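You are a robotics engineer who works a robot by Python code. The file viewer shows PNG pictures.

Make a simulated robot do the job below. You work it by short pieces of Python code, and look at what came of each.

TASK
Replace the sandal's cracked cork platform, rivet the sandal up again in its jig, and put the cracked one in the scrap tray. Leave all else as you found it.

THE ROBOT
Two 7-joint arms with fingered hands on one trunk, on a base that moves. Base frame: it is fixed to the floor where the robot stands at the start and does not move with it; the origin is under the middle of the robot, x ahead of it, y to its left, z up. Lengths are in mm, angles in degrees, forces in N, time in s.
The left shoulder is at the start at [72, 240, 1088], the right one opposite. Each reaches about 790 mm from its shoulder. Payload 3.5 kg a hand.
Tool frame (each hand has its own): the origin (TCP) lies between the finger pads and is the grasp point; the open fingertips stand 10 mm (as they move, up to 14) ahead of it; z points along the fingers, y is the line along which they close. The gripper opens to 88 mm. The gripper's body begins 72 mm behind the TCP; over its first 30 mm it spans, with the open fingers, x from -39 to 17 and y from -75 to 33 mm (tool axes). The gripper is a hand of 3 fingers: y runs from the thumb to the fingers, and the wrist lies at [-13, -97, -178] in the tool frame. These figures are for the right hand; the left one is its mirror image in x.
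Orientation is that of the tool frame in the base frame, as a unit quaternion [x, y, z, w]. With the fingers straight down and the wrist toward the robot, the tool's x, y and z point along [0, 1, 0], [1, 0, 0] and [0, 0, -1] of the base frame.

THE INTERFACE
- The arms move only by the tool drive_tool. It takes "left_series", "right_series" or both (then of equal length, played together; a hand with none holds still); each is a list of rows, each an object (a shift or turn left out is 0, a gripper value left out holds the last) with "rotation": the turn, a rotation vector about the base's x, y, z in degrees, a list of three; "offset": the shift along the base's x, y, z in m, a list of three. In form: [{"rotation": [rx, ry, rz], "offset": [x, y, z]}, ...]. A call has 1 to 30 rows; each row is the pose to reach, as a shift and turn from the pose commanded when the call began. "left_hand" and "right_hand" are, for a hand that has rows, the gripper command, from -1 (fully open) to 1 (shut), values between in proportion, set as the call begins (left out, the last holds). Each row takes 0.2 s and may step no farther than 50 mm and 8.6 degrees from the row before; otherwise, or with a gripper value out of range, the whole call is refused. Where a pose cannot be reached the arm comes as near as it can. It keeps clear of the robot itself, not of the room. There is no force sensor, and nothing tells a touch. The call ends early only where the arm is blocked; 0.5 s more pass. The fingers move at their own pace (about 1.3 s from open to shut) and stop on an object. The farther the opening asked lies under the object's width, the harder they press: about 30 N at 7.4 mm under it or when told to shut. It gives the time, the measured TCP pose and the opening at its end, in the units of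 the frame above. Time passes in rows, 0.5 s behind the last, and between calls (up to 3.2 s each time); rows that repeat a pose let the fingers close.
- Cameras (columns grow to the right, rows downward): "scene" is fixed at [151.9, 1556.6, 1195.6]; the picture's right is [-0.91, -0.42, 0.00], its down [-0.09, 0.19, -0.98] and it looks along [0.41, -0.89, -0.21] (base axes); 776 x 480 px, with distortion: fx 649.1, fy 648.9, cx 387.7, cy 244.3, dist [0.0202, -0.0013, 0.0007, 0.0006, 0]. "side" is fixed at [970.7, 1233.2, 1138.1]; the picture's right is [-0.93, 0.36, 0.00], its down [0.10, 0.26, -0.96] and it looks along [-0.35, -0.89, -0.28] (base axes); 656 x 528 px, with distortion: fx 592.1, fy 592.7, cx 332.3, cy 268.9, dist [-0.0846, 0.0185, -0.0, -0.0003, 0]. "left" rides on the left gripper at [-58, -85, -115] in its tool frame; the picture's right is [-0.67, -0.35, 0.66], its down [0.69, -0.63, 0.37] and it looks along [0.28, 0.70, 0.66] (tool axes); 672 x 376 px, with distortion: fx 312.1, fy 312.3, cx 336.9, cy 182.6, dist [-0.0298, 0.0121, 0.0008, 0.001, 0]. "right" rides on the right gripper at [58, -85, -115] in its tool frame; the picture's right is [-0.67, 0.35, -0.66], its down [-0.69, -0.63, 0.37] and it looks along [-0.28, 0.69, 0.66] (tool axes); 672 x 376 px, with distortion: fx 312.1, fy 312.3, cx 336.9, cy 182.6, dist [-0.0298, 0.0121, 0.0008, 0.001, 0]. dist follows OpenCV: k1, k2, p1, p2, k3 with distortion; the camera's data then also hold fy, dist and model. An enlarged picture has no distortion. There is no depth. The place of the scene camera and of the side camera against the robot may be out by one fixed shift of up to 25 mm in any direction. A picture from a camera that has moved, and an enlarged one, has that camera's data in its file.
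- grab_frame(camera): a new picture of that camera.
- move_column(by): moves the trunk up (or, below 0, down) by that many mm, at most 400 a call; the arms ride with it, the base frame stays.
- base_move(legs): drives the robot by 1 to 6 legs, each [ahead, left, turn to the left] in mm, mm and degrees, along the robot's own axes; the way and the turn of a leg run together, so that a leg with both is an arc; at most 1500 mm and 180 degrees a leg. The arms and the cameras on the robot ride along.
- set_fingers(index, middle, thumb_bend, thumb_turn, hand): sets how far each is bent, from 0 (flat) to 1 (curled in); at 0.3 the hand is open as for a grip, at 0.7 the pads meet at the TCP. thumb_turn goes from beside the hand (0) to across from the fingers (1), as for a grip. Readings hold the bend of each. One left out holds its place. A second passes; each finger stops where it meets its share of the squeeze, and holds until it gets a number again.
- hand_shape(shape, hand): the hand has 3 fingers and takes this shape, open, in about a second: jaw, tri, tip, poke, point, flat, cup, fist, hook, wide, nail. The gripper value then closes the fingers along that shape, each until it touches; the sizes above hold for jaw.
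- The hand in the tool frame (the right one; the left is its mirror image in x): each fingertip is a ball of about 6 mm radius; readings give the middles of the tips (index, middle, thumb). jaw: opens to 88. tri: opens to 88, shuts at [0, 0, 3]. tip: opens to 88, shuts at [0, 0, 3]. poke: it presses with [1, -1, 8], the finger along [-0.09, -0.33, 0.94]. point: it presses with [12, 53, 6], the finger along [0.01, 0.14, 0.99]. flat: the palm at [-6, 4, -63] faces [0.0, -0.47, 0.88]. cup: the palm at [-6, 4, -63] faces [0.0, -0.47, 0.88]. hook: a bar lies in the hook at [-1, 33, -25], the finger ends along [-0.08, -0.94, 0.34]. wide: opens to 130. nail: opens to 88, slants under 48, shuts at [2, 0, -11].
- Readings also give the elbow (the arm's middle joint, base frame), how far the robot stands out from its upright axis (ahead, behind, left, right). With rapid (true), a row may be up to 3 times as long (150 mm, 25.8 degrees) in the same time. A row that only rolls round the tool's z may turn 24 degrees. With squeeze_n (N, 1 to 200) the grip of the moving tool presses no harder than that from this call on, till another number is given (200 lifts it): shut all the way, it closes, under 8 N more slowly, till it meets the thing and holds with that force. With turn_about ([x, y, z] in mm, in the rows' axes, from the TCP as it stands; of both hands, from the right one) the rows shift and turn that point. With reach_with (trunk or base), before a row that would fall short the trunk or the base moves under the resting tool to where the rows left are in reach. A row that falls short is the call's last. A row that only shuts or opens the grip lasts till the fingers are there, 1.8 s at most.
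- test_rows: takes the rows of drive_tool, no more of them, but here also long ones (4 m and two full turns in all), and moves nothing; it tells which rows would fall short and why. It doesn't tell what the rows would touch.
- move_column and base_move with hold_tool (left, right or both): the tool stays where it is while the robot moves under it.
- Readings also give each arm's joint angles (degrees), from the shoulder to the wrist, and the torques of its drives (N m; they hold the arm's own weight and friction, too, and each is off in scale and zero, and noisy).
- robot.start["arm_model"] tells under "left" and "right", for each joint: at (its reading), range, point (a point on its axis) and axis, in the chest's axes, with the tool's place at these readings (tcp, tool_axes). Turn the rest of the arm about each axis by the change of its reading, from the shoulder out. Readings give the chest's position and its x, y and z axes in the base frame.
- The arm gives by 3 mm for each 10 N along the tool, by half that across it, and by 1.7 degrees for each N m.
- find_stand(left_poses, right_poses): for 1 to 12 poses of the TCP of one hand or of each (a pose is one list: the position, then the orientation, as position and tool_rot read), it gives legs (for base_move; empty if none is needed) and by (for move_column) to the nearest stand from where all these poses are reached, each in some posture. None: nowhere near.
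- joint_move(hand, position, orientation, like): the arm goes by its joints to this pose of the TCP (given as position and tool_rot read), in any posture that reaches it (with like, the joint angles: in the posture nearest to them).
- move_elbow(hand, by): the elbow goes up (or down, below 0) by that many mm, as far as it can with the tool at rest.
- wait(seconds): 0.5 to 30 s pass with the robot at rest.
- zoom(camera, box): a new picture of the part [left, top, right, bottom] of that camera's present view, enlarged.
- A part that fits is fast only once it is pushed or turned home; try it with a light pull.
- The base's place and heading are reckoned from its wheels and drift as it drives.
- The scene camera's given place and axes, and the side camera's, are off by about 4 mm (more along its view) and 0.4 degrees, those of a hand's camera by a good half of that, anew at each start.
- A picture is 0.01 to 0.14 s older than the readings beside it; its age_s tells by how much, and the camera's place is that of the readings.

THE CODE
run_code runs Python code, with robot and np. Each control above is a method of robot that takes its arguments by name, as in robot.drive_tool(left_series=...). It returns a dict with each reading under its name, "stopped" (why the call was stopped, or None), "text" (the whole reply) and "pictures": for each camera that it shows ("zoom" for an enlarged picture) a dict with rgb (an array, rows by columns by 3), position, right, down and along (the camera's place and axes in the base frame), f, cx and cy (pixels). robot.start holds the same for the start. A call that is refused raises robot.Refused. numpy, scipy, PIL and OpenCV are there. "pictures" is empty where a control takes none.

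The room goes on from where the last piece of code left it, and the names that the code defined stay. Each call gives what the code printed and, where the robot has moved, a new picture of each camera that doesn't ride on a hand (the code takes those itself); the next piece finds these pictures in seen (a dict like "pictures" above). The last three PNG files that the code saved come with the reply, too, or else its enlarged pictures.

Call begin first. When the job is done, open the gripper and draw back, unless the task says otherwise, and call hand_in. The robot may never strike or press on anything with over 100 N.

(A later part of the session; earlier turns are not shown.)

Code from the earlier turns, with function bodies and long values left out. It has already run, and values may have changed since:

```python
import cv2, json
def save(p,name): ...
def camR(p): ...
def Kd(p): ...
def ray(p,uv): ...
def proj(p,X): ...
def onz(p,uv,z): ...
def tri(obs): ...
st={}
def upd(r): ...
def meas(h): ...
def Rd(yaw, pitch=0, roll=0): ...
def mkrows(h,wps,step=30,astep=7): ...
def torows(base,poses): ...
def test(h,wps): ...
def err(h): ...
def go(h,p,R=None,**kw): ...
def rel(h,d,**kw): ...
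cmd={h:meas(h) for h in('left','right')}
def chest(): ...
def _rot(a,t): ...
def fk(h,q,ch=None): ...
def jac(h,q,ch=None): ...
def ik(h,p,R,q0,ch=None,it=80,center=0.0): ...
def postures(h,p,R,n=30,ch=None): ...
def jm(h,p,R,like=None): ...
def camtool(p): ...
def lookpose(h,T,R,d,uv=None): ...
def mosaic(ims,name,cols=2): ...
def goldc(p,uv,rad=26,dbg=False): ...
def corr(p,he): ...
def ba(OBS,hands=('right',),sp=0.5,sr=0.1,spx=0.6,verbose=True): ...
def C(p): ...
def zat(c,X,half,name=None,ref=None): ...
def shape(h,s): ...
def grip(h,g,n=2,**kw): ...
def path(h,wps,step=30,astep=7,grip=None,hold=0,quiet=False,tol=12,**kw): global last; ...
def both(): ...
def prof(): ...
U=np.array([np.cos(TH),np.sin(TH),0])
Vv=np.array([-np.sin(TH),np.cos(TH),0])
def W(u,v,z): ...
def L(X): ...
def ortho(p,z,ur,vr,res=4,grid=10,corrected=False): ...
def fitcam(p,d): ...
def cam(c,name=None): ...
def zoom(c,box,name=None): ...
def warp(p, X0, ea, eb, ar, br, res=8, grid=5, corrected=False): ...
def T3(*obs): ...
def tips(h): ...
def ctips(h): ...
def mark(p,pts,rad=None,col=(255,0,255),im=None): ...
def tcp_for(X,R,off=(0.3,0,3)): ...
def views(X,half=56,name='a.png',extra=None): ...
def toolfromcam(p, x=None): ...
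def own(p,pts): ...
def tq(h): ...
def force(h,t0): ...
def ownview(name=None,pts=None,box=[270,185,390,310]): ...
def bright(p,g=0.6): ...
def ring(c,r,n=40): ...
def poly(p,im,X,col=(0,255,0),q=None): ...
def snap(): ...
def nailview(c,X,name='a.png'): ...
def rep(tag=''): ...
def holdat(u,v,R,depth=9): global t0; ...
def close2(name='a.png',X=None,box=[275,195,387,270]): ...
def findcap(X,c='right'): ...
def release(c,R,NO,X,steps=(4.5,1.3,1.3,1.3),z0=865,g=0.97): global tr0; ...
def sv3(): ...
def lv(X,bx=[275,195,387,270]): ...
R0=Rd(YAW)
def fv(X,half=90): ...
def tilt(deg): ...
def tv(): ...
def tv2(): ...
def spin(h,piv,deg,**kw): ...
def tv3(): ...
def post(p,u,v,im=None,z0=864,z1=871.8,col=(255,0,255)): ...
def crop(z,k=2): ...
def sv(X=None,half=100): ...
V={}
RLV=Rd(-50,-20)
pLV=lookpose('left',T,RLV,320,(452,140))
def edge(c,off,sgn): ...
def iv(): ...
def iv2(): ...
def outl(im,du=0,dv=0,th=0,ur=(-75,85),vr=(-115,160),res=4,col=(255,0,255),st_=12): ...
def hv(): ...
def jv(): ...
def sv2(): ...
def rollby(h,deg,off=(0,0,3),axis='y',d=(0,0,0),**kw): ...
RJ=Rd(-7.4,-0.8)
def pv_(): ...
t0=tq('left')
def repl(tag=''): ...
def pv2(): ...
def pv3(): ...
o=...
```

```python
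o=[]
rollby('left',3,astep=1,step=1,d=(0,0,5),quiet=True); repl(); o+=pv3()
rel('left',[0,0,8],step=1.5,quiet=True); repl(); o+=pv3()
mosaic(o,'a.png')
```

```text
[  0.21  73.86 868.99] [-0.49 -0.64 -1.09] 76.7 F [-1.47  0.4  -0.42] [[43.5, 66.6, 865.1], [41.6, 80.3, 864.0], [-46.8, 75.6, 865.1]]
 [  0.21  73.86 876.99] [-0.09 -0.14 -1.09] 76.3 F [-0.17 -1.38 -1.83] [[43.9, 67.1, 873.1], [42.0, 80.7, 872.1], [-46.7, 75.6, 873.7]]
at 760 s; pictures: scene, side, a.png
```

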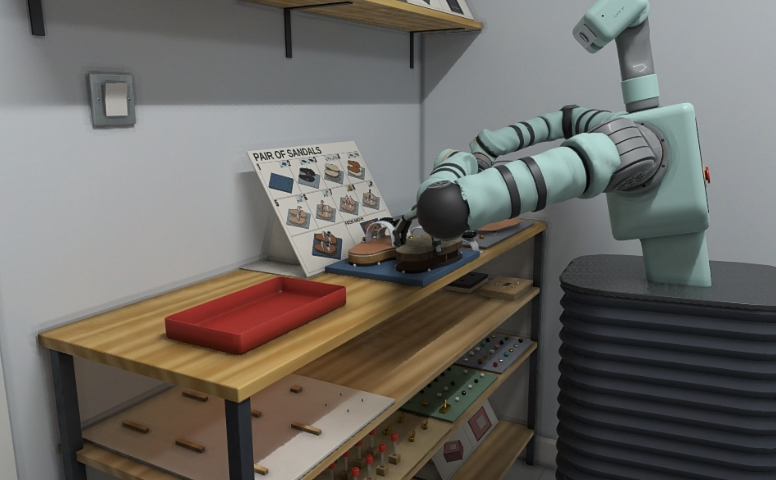

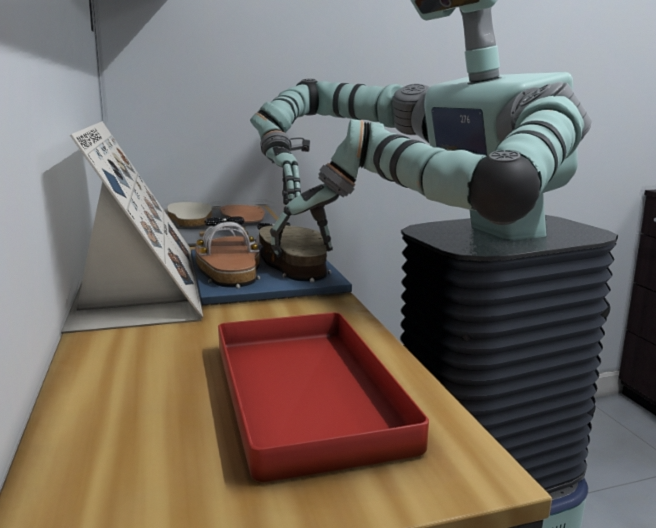

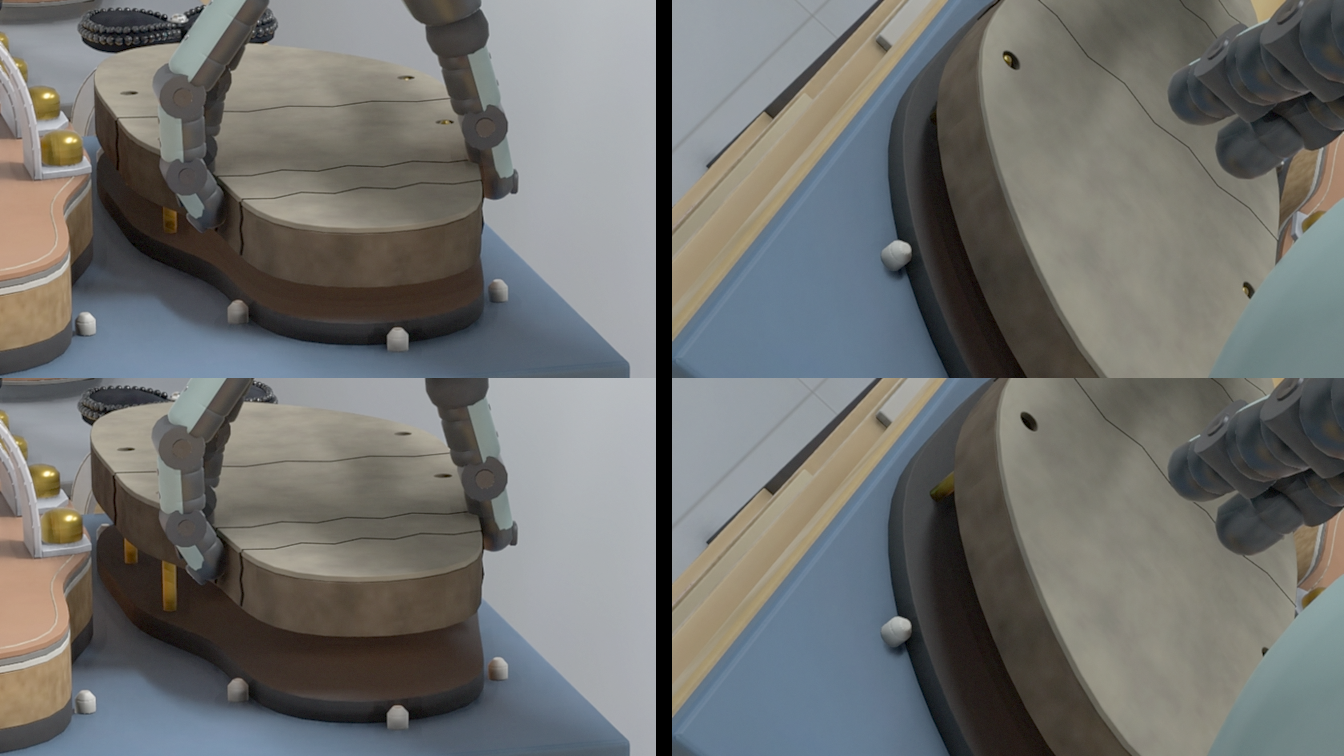

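```python
o=[]
rel('left',[0,0,8],step=1.5,quiet=True); repl(); o+=pv3()
rel('left',[0,0,12],step=2,quiet=True); repl(); o+=pv3()
mosaic(o,'a.png')
```

```text
[  0.21  73.86 884.99] [-1.09  0.46 -0.89] 76.0 F [-1.6  -0.6  -0.03] [[42.8, 67.6, 881.3], [40.9, 81.2, 880.3], [-47.9, 77.1, 881.6]]
 [  0.21  73.86 896.99] [ 0.31 -0.74 -0.19] 77.5 F [-1.59 -0.76  0.08] [[41.7, 66.3, 894.6], [42.4, 80.2, 892.9], [-46.7, 74.3, 894.0]]
at 767 s; pictures: scene, side, a.png
```

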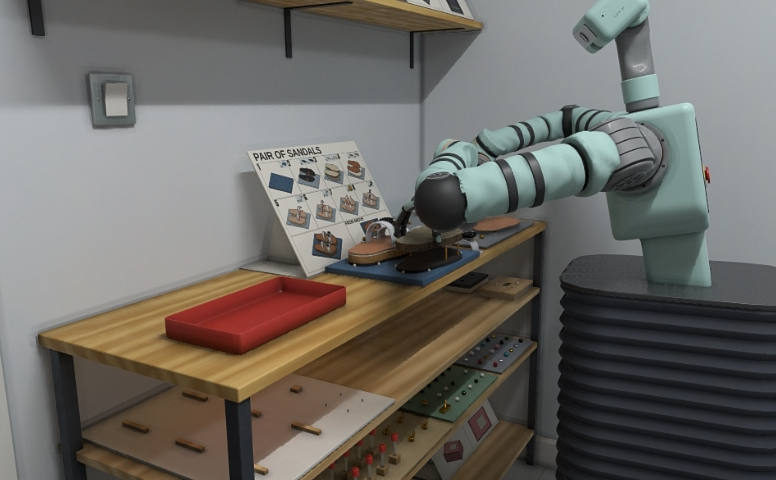

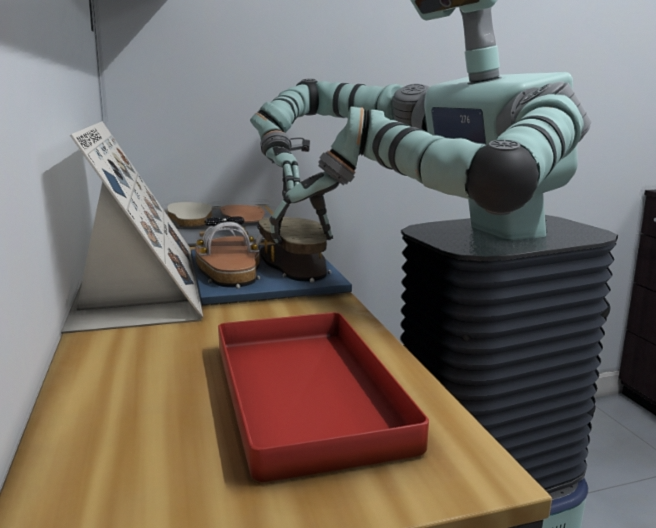

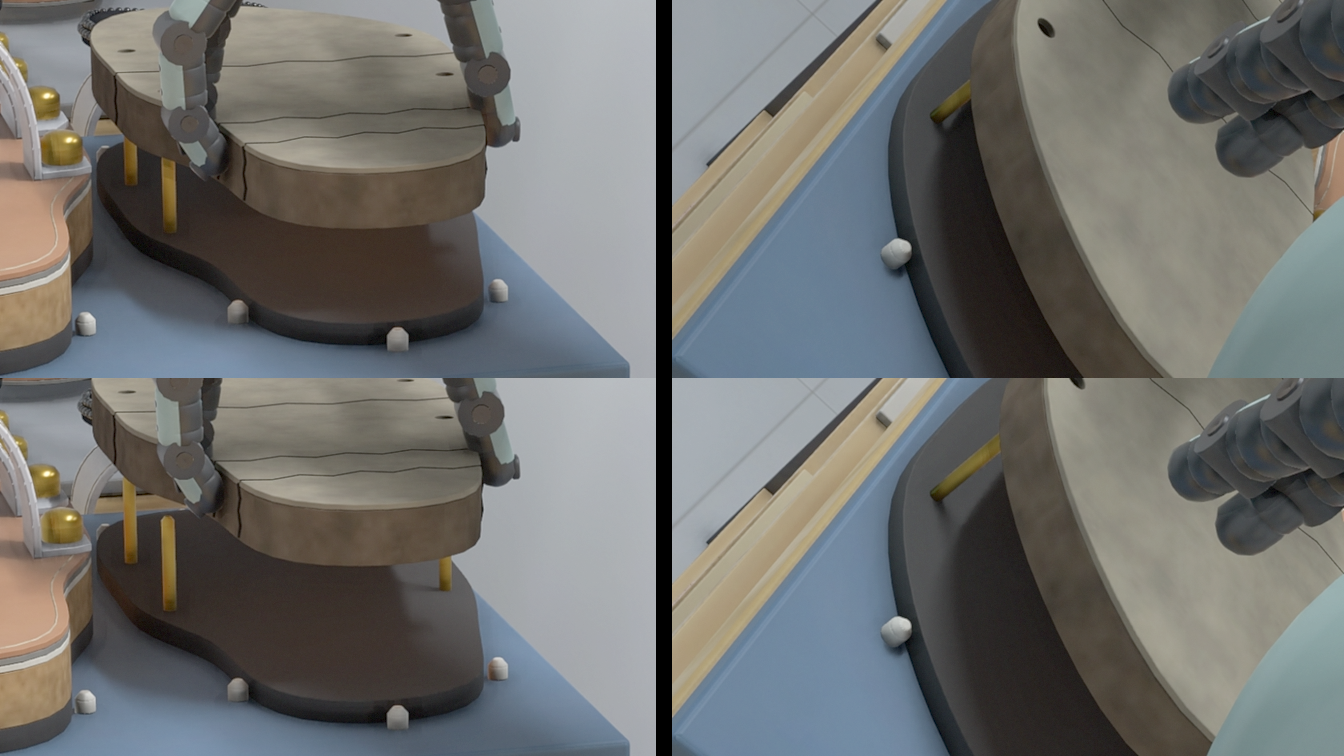

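```python
rel('left',[0,0,7],step=2.5,quiet=True)
go('left',W(0,110,906),None,step=9,quiet=True)
go('left',W(10,320,915),None,step=16,quiet=True); repl()
go('left',W(92,534,900),None,step=16,quiet=True); repl()
go('left',W(92,534,872),None,step=7,quiet=True); t0=tq('left'); repl()
mosaic([bright(zat('side',W(93,480,850),170)),bright(cam('left')),bright(zat('scene',W(93,480,850),130))],'a.png')
```

```text
[ 10. 320. 915.] [-0.2   0.73 -1.  ] 77.5 F [ 12.99 -10.57  -6.76] [[50.8, 313.8, 911.7], [51.6, 327.7, 910.0], [-37.5, 322.0, 911.3]]
 [ 92. 534. 900.] [-0.47  0.8  -0.6 ] 76.0 F [13.57 -1.77 -9.01] [[132.6, 527.8, 897.1], [132.8, 542.8, 895.0], [44.5, 537.1, 897.2]]
 [ 92. 534. 872.] [ 0.63  0.9  -0.2 ] 76.0 F [-0. -0. -0.] [[133.6, 528.0, 869.5], [133.9, 543.0, 867.4], [44.4, 534.9, 868.9]]
at 782 s; pictures: scene, side, a.png
```

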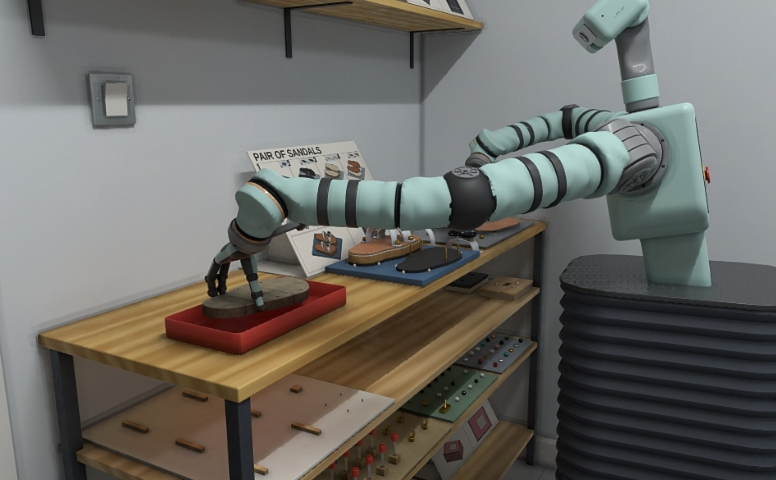

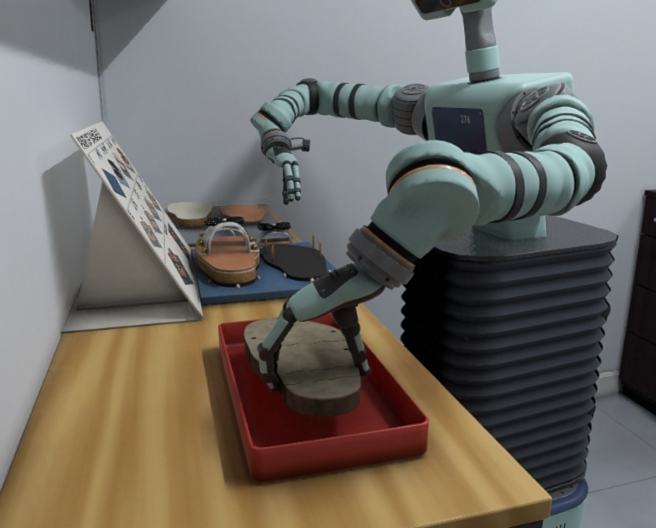

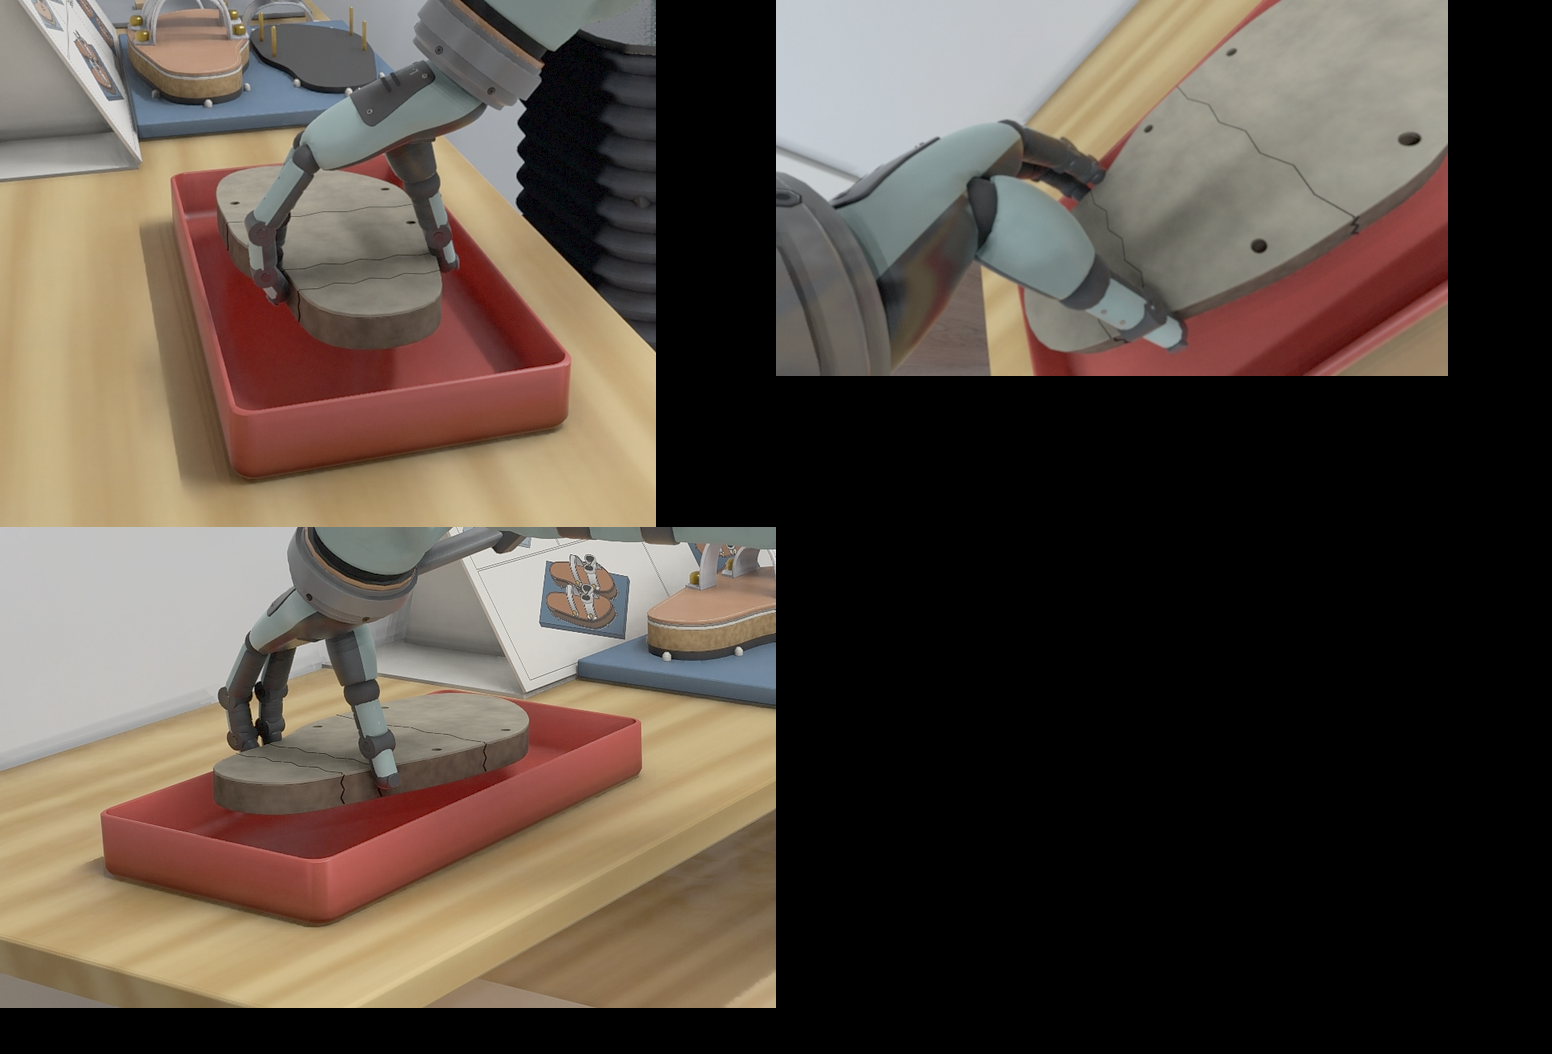

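```python
go('left',W(92,534,846),None,step=5,quiet=True); repl()
go('left',W(92,534,840),None,step=2,quiet=True); repl(); o=[bright(zat('side',W(93,540,835),110))]
go('left',W(92,534,837.5),None,step=1.5,quiet=True); repl(); o+=[bright(zat('side',W(93,540,835),110))]
mosaic(o,'a.png')
```

```text
[ 92. 534. 846.] [-1.07  1.2  -0.1 ] 76.9 F [ 1.1   0.52 -1.06] [[131.9, 528.2, 843.6], [131.6, 542.2, 841.3], [44.1, 536.6, 843.6]]
 [ 92. 534. 840.] [-0.87  0.7   0.  ] 77.0 F [ 0.98  1.05 -0.27] [[132.2, 527.7, 837.7], [132.5, 541.0, 834.9], [44.3, 536.1, 837.7]]
 [ 92.  534.  837.5] [-0.77 -0.2   2.5 ] 76.3 F [-0.8   0.71  2.69] [[132.4, 526.8, 837.7], [132.7, 540.1, 834.9], [44.5, 535.2, 837.7]]
at 789 s; pictures: scene, side, a.png
```

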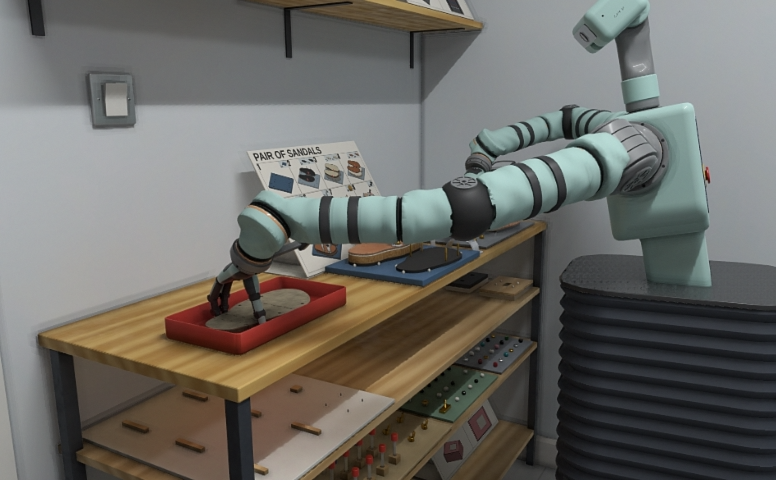

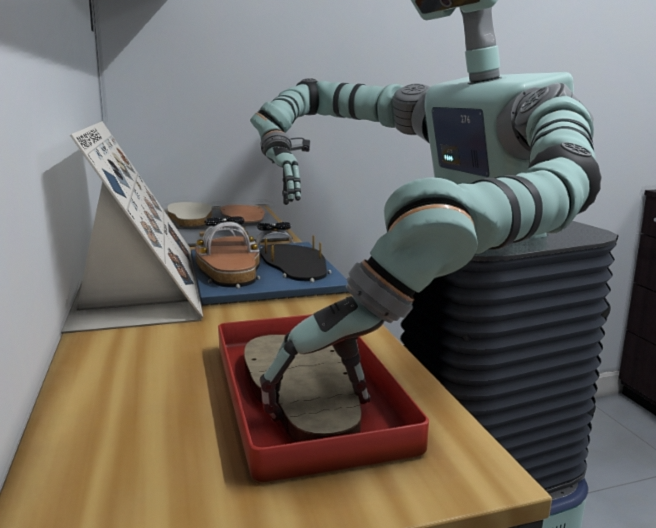

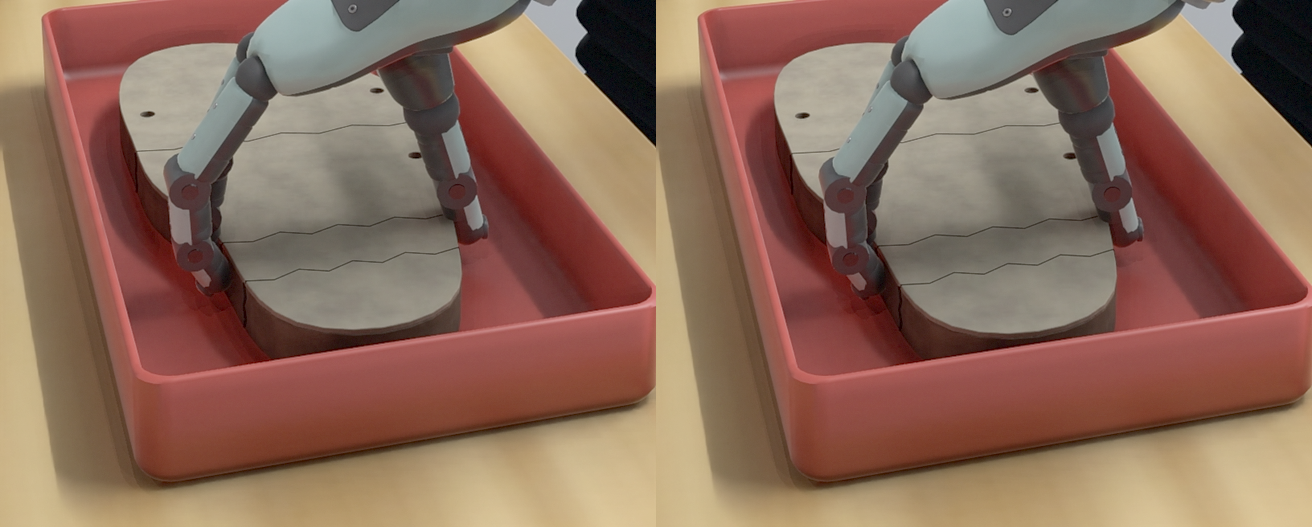

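```python
grip('left',-0.55,n=4,squeeze_n=10); rel('left',[0,0,70],step=8,quiet=True)
go('left',W(40,380,980),RJ,step=20,quiet=True)
go('right',W(10,-230,985),R0,step=20,quiet=True)
go('left',W(10,100,960),RJ,step=20,quiet=True); V['p2']=cam('left')
POST={'A':(-44,30),'B':(-46,-30),'C':(44,30),'D':(46,-30)}
def postpics(h): return {k:zat(h,W(u,v,860),56) for k,(u,v) in POST.items()}
def postov(p,u,v,z0=842,z1=871.8,im=None,col=(255,0,255)):
    im=bright(p) if im is None else im
    for z,r_ in((z0,2),(z1-2.5,2),(z1,0.5)):
        t=np.linspace(0,2*np.pi,40)[:,None]; c=proj(C(p),W(u,v,z)+r_*(np.cos(t)*U+np.sin(t)*Vv)); cv2.polylines(im,[np.round(c*8).astype(np.int32)],True,col,1,cv2.LINE_AA,3)
    return im
PL=postpics('left'); mosaic([postov(PL[k],*POST[k]) for k in 'ABCD'],'a.png')
```

```text
left grip -0.55 w 100.9 [[-5.0, 56.0, -0.3], [9.4, 56.1, 0.7], [-0.3, -55.8, -2.7]] [0.26, 0.26, 0.01, 0.99]
at 806 s; pictures: scene, side, a.png
```

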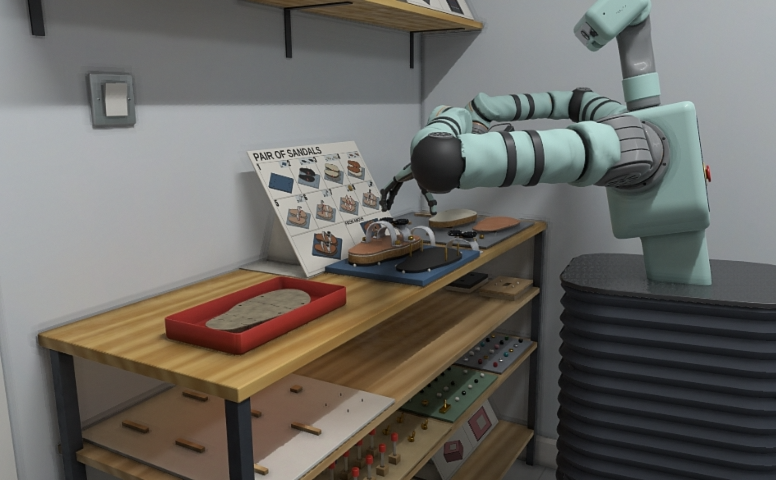

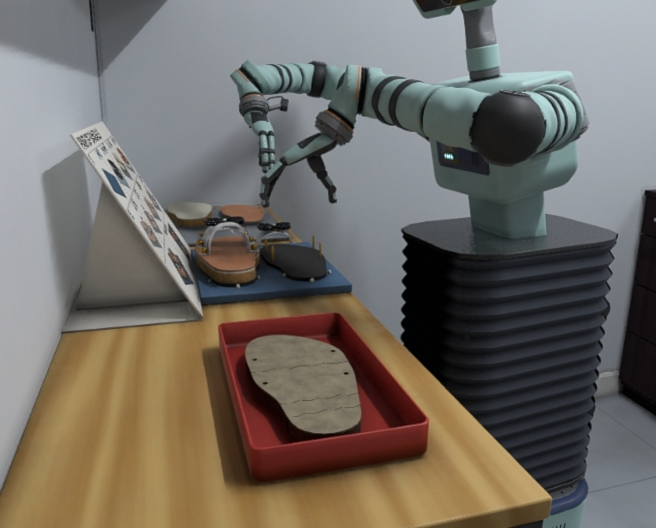

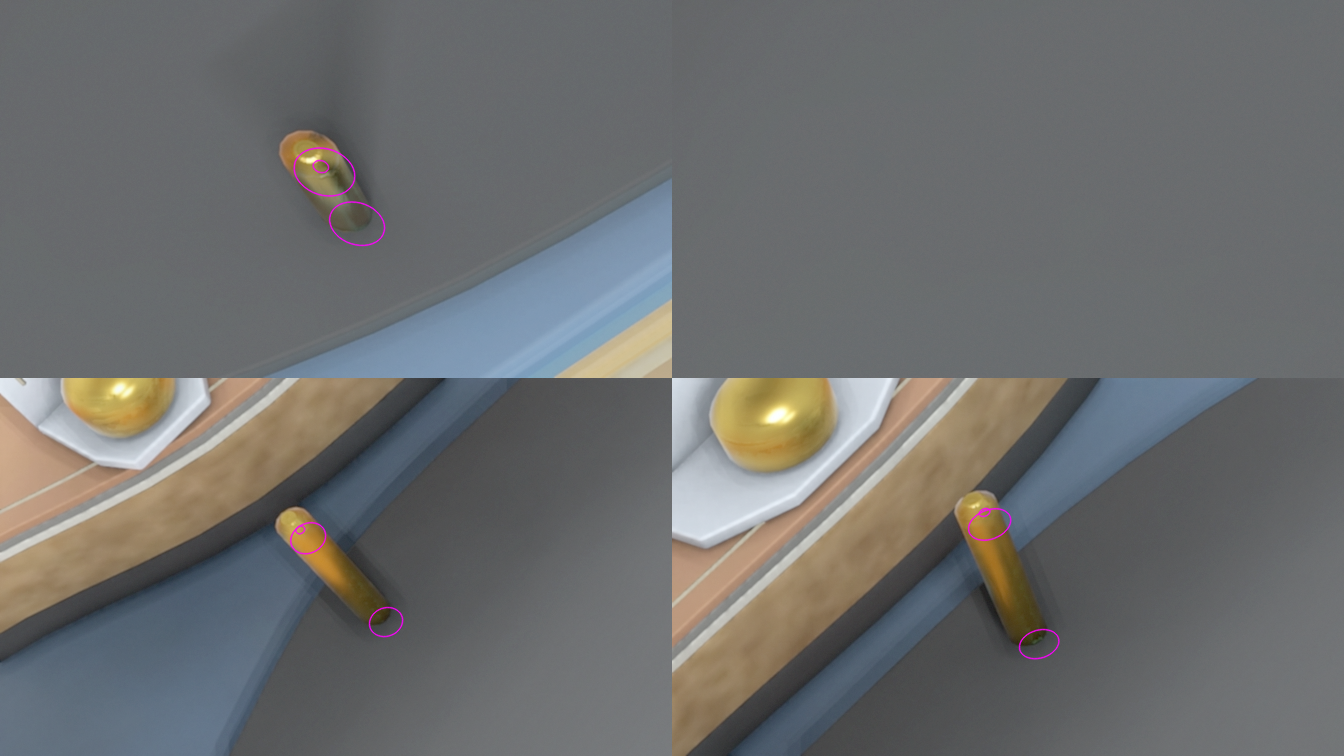

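```python
go('left',W(-30,200,975),Rd(-30,-10),step=20,astep=5,quiet=True); grip('left',0.6,n=1,squeeze_n=5)
go('left',pLV+40*Vv,RLV,step=15,astep=5)
def fixz(X=None):
    X=W(0,0,872) if X is None else X
    return zat('side',X,54),zat('scene',X,64)
S0,Sc0=fixz()
a=bright(S0); b=bright(Sc0)
for k,(u,v) in POST.items(): a=postov(S0,u,v,im=a); b=postov(Sc0,u,v,im=b)
mosaic([cv2.resize(a[150:450,80:580],None,fx=2,fy=2,interpolation=cv2.INTER_CUBIC),cv2.resize(b[150:400,130:630],None,fx=2,fy=2,interpolation=cv2.INTER_CUBIC)],'a.png',1)
```

```text
left grip 0.6 w 24.6 [[-4.7, 17.3, 3.5], [9.2, 18.5, 3.0], [-0.2, -18.0, 1.9]] [0.6, 0.58, 0.59, 1.0]
left at [575.4 459.5 955. ] err [ 0.4  -0.42 -0.32] [-0.11  0.01  0.02] w 25.1
at 815 s; pictures: scene, side, a.png
```

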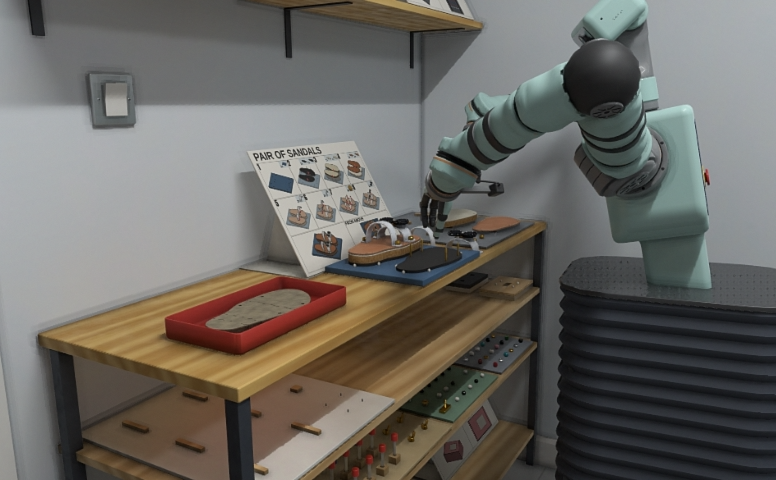

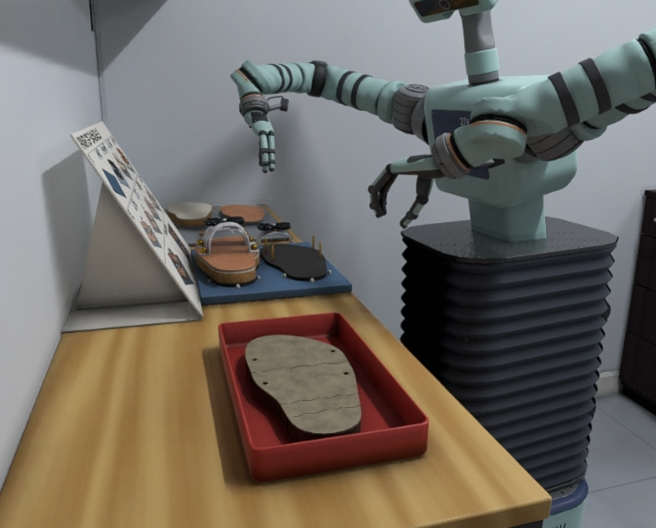

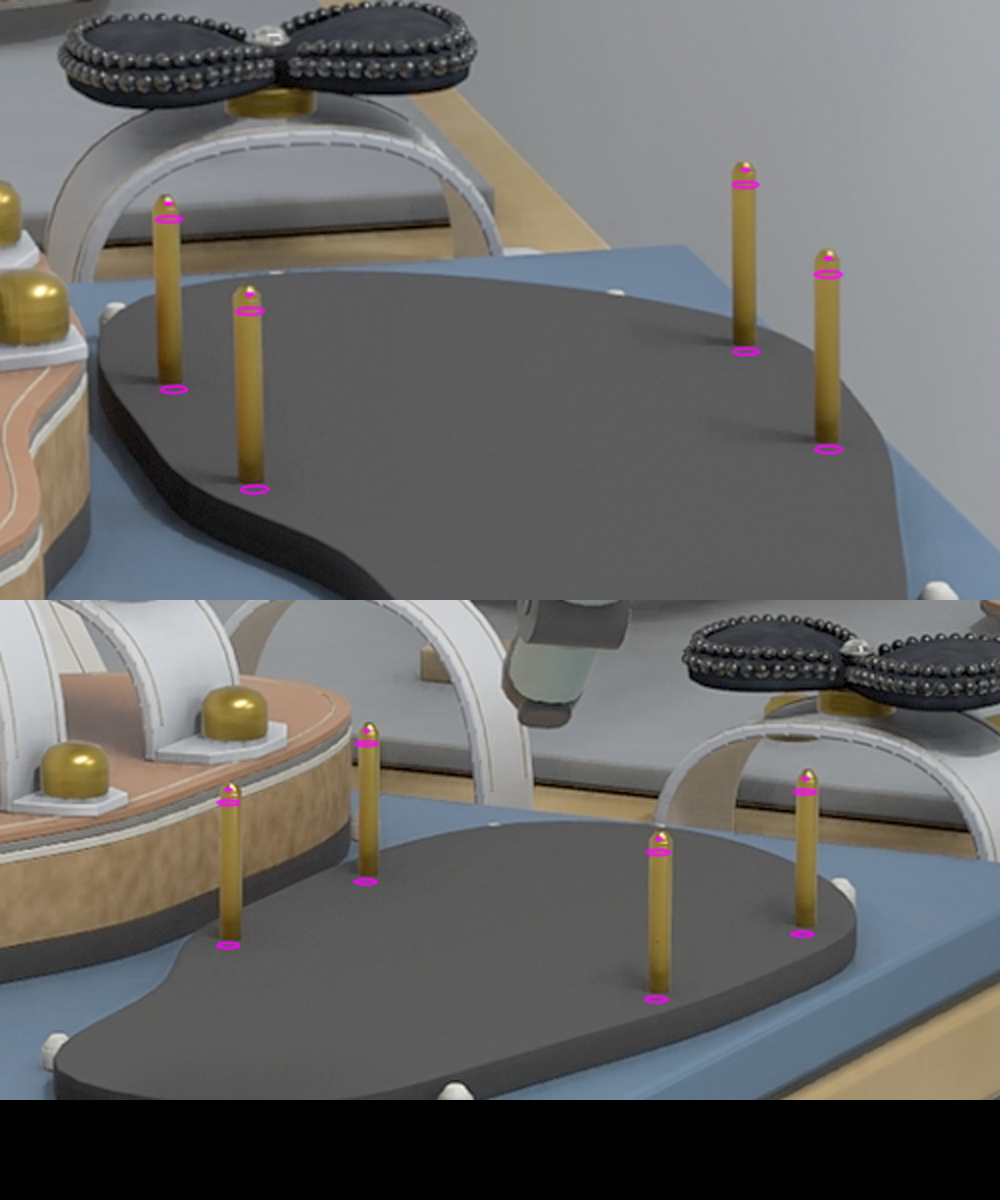

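```python
sp={'D':(166,194),'C':(248,285),'B':(743,162),'A':(827,249)}; cp={'C':(231,183),'D':(369,122),'A':(661,229),'B':(808,168)}
PF={}
for k in 'ABCD':
    X,r=T3((S0,np.array(sp[k])/2+[80,150]+0.25),(Sc0,np.array(cp[k])/2+[130,150]+0.25)); PF[k]=X; print(k,X,r)
rel('left',[0,0,35],step=12,quiet=True)
go('right',W(60,-360,985),Rd(40),step=20,astep=5,quiet=True); shape('right','wide'); grip('right',-0.55,n=2,squeeze_n=8)
go('right',W(185,-490,975),RJ,step=20,astep=5); V['s1']=cam('right')
def outl2(p,z,o,th=0,res=4):
    ur=(int(o[0]//10*10-70),int(o[0]//10*10+80)); vr=(int(o[1]//10*10-110),int(o[1]//10*10+160))
    return outl(bright(ortho(p,z,ur,vr,res=res)),o[0]-0.5,o[1]+0.5,th,ur,vr,res)
save(outl2(V['s1'],853,(166.3,-488.3)),'a.png')
```

```text
A [-44.1   29.09 873.17] [0.21 0.21]
B [-46.   -31.37 873.08] [0.45 0.45]
C [ 43.97  28.89 872.85] [0.08 0.08]
D [ 46.09 -31.4  873.06] [0.12 0.12]
wide [[4.8, 68.7, -9.2], [-9.2, 71.4, -11.0], [-2.7, -69.5, -11.4]] 126.9 [0.15, 0.15, 0.0, 1.0]
right grip -0.55 w 101.6 [[5.4, 54.9, -1.3], [-9.9, 55.9, 1.0], [0.3, -56.1, -2.2]] [0.27, 0.26, 0.02, 0.98]
right at [ 798.4 -276.2  975.2] err [-0.59  0.3   0.2 ] [-0.04 -0.09  0.11] w 101.7
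at 826 s; pictures: scene, side, a.png
```

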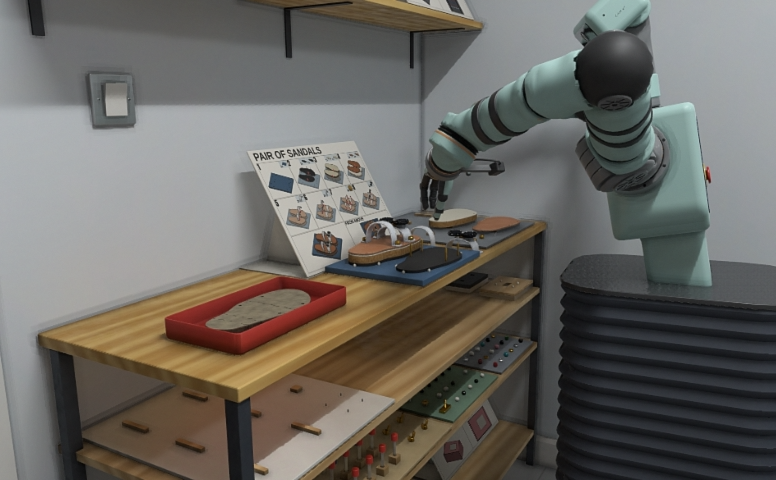

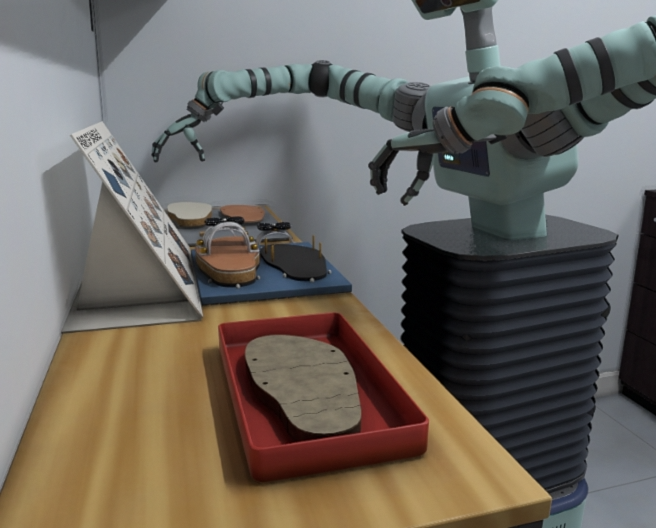

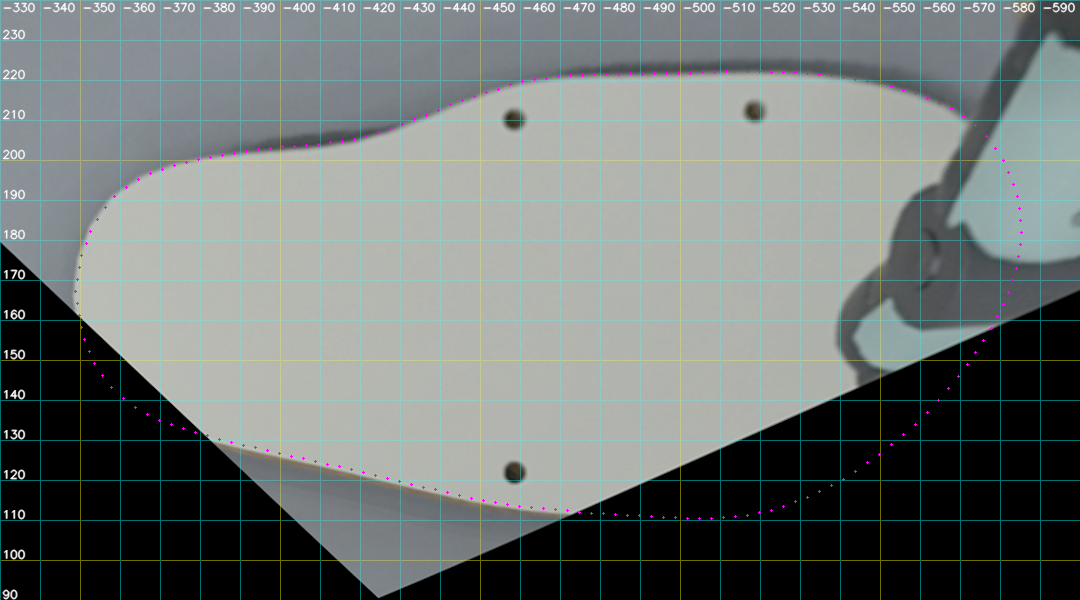

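```python
go('right',W(164.4,-414.5,900),RJ,step=15,quiet=True); go('right',W(164.4,-414.5,865),RJ,step=6,quiet=True)
o=[bright(cam('right'))]
go('right',W(164.4,-414.5,849.3),RJ,step=3,quiet=True); tr0=tq('right')
grip('right',0.0,n=6,squeeze_n=8); rep(); o+=[bright(cam('right'))]
grip('right',0.0,n=3,squeeze_n=22); rep(); print(np.array([L(t) for t in tips('right')])); o+=[bright(cam('right'))]
o+=[bright(zat('scene',W(166,-460,850),56))[20:398,50:722]]
mosaic(o,'a.png')
```

```text
right grip 0.0 w 81.3 [[5.2, 43.3, 4.2], [-8.6, 46.3, 2.7], [0.1, -48.8, 1.4]] [0.36, 0.33, 0.32, 0.97]
 [ 164.4 -414.5  849.3] [-0.39  1.   -0.3 ] 81.3 [ 5.2 43.3  4.2] [  0.1 -48.8   1.4] F [-0.66  0.14  1.49] FL 25.2
right grip 0.0 w 76.8 [[5.1, 41.8, 3.3], [-8.6, 46.3, 2.7], [0.3, -46.9, 1.5]] [0.38, 0.34, 0.34, 0.97]
 [ 164.4 -414.5  849.3] [-0.59  1.2  -0.3 ] 76.8 [ 5.1 41.8  3.3] [  0.3 -46.9   1.5] F [-2.38  0.42  1.82] FL 26.3
[[ 205.69 -409.65  846.29]
 [ 209.73 -423.49  846.98]
 [ 116.86 -411.51  846.83]]
at 834 s; pictures: scene, side, a.png
```

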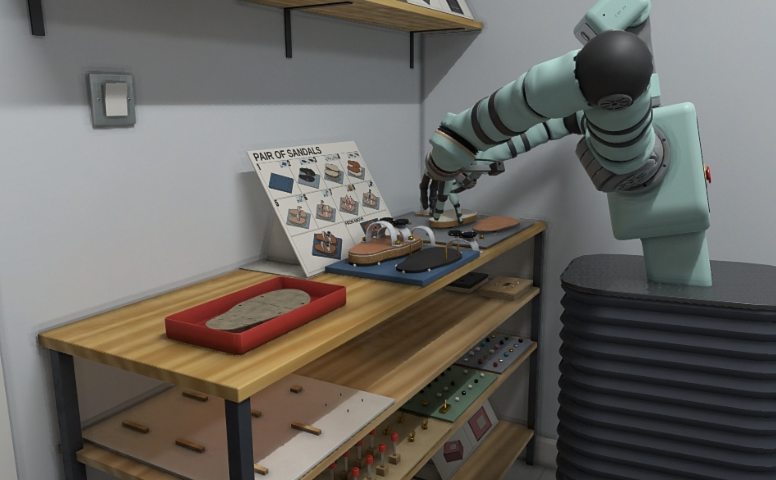

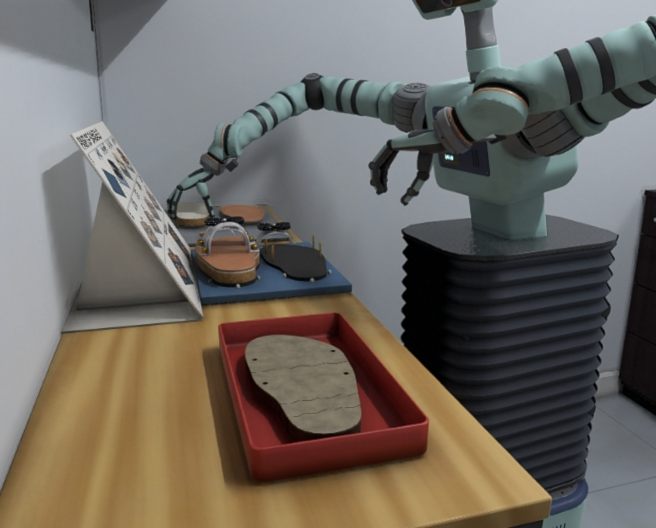

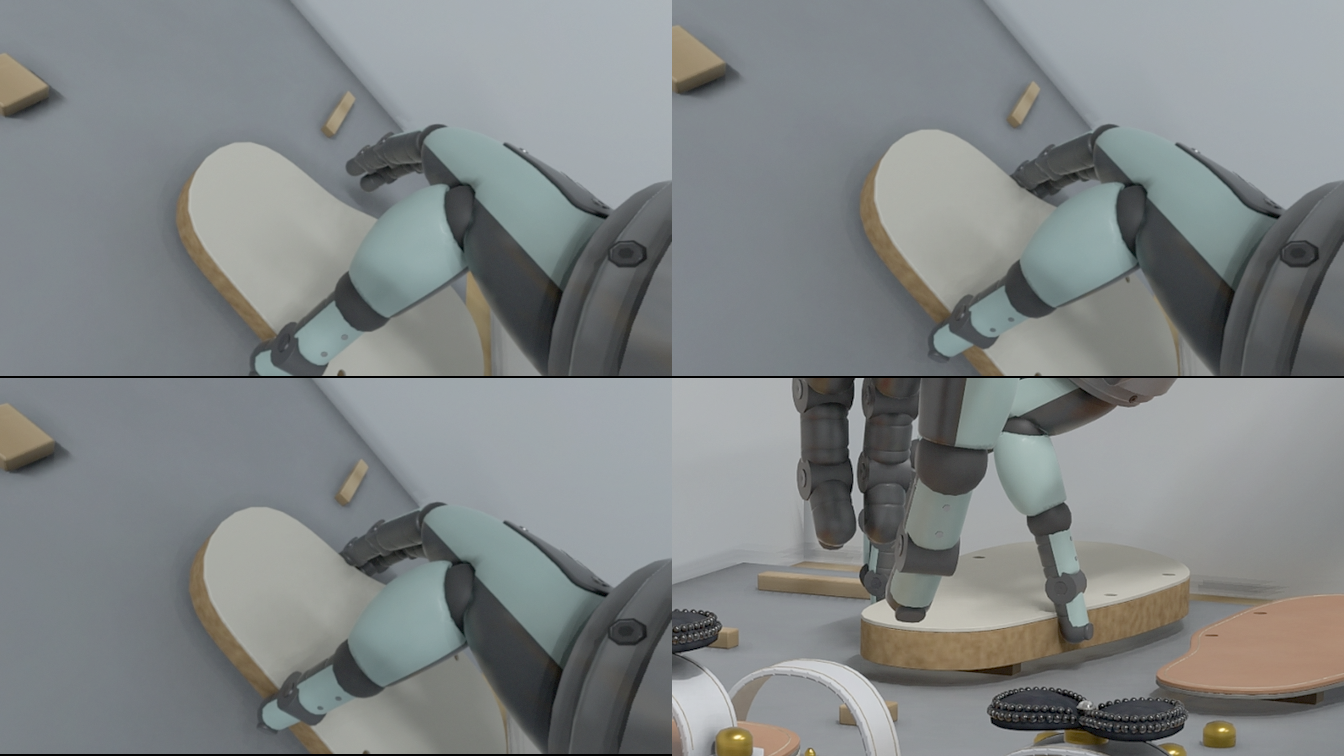

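```python
rollby('right',-4.5,astep=1,step=1.5,d=(0,0,5),quiet=True); rel('right',[0,0,10],step=3,quiet=True); rep()
o=[bright(zat('scene',W(166,-460,850),56))[20:398,50:722],bright(zat('side',W(166,-460,860),45))[90:468]]
upd(robot.wait(seconds=2)); o+=[bright(zat('scene',W(166,-460,850),56))[20:398,50:722],bright(cam('right'))]
mosaic(o,'a.png')
```

```text
[ 164.41 -414.26  864.29] [ 0.68  0.57 -0.29] 76.8 [ 5.1 41.8  3.3] [  0.9 -47.6   2.2] F [-2.7  -0.18  0.48] FL 26.7
at 839 s; pictures: scene, side, a.png
```

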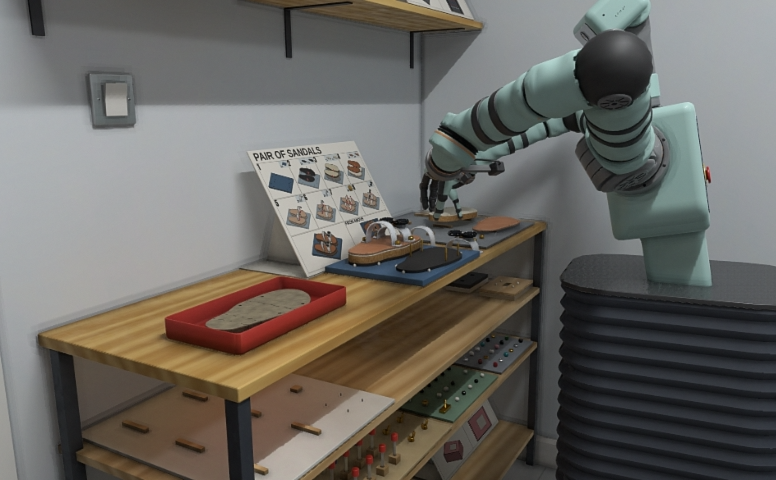

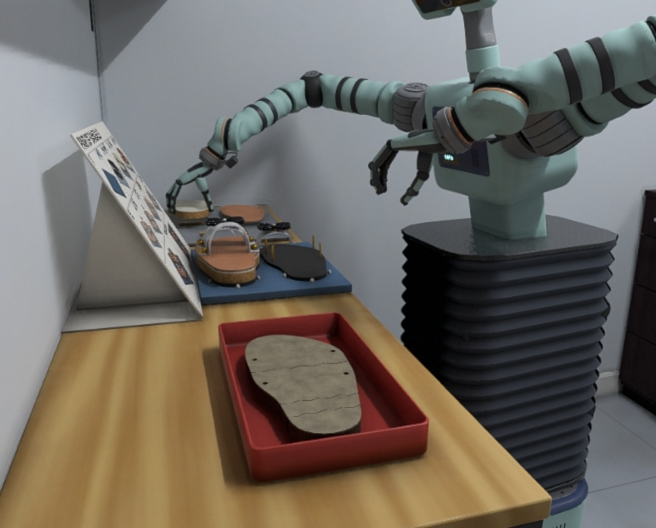

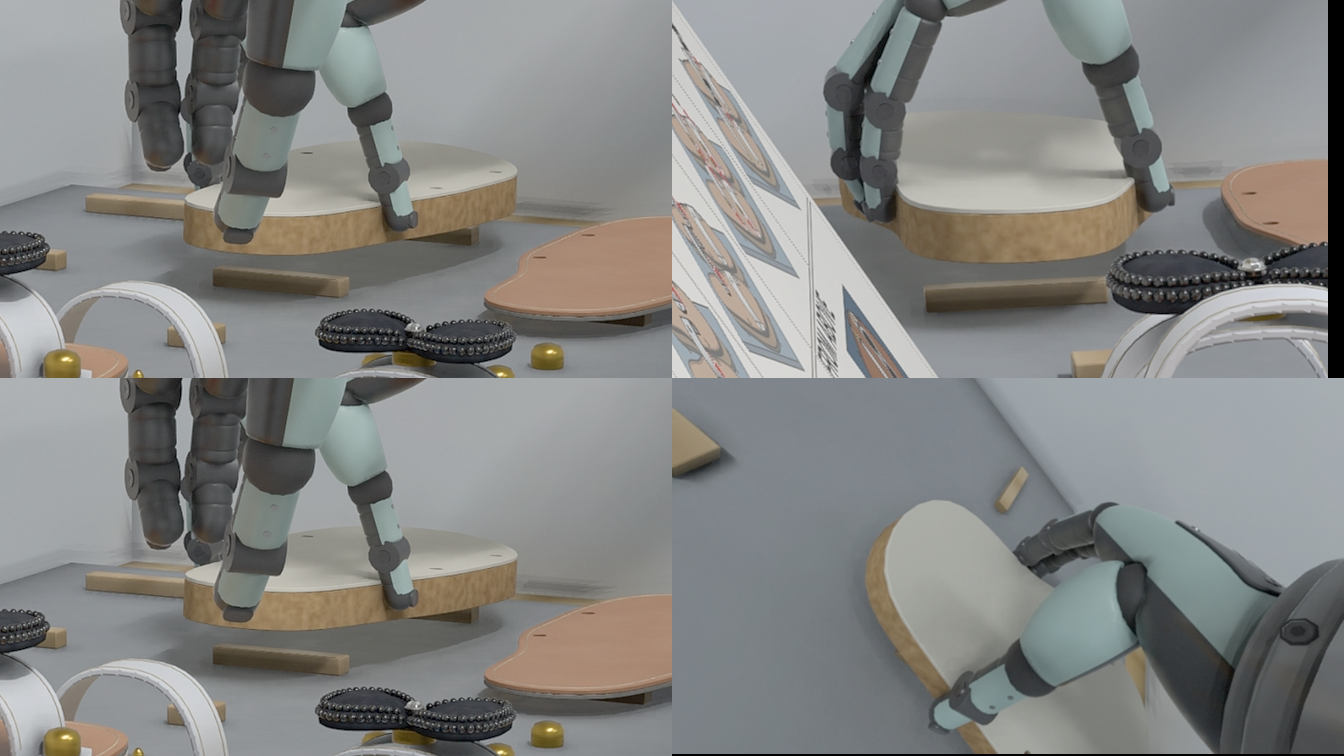

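```python
grip('right',0.0,n=2,squeeze_n=28); rollby('right',-3,astep=1,step=1.5,d=(0,0,5),quiet=True); rep()
o=[bright(zat('scene',W(166,-460,850),56))[20:398,50:722],bright(cam('right'))]
upd(robot.wait(seconds=4)); rep(); o+=[bright(zat('scene',W(166,-460,850),56))[20:398,50:722],bright(cam('right'))]
mosaic(o,'a.png')
```

```text
right grip 0.0 w 76.2 [[5.1, 40.8, 3.4], [-8.0, 44.5, 3.4], [0.0, -47.6, 2.2]] [0.38, 0.35, 0.33, 0.98]
 [ 164.41 -414.11  869.27] [0.26 1.21 0.03] 76.8 [ 5.1 40.8  3.4] [  0.  -47.6   2.2] F [ 0.24  0.12 -0.94] FL 25.2
 [ 164.41 -414.11  869.27] [0.46 0.71 0.13] 75.9 [ 5.1 40.8  3.4] [ -0.3 -45.5   1.5] F [-1.25 -0.24 -0.39] FL 24.7
at 844 s; pictures: scene, side, a.png
```

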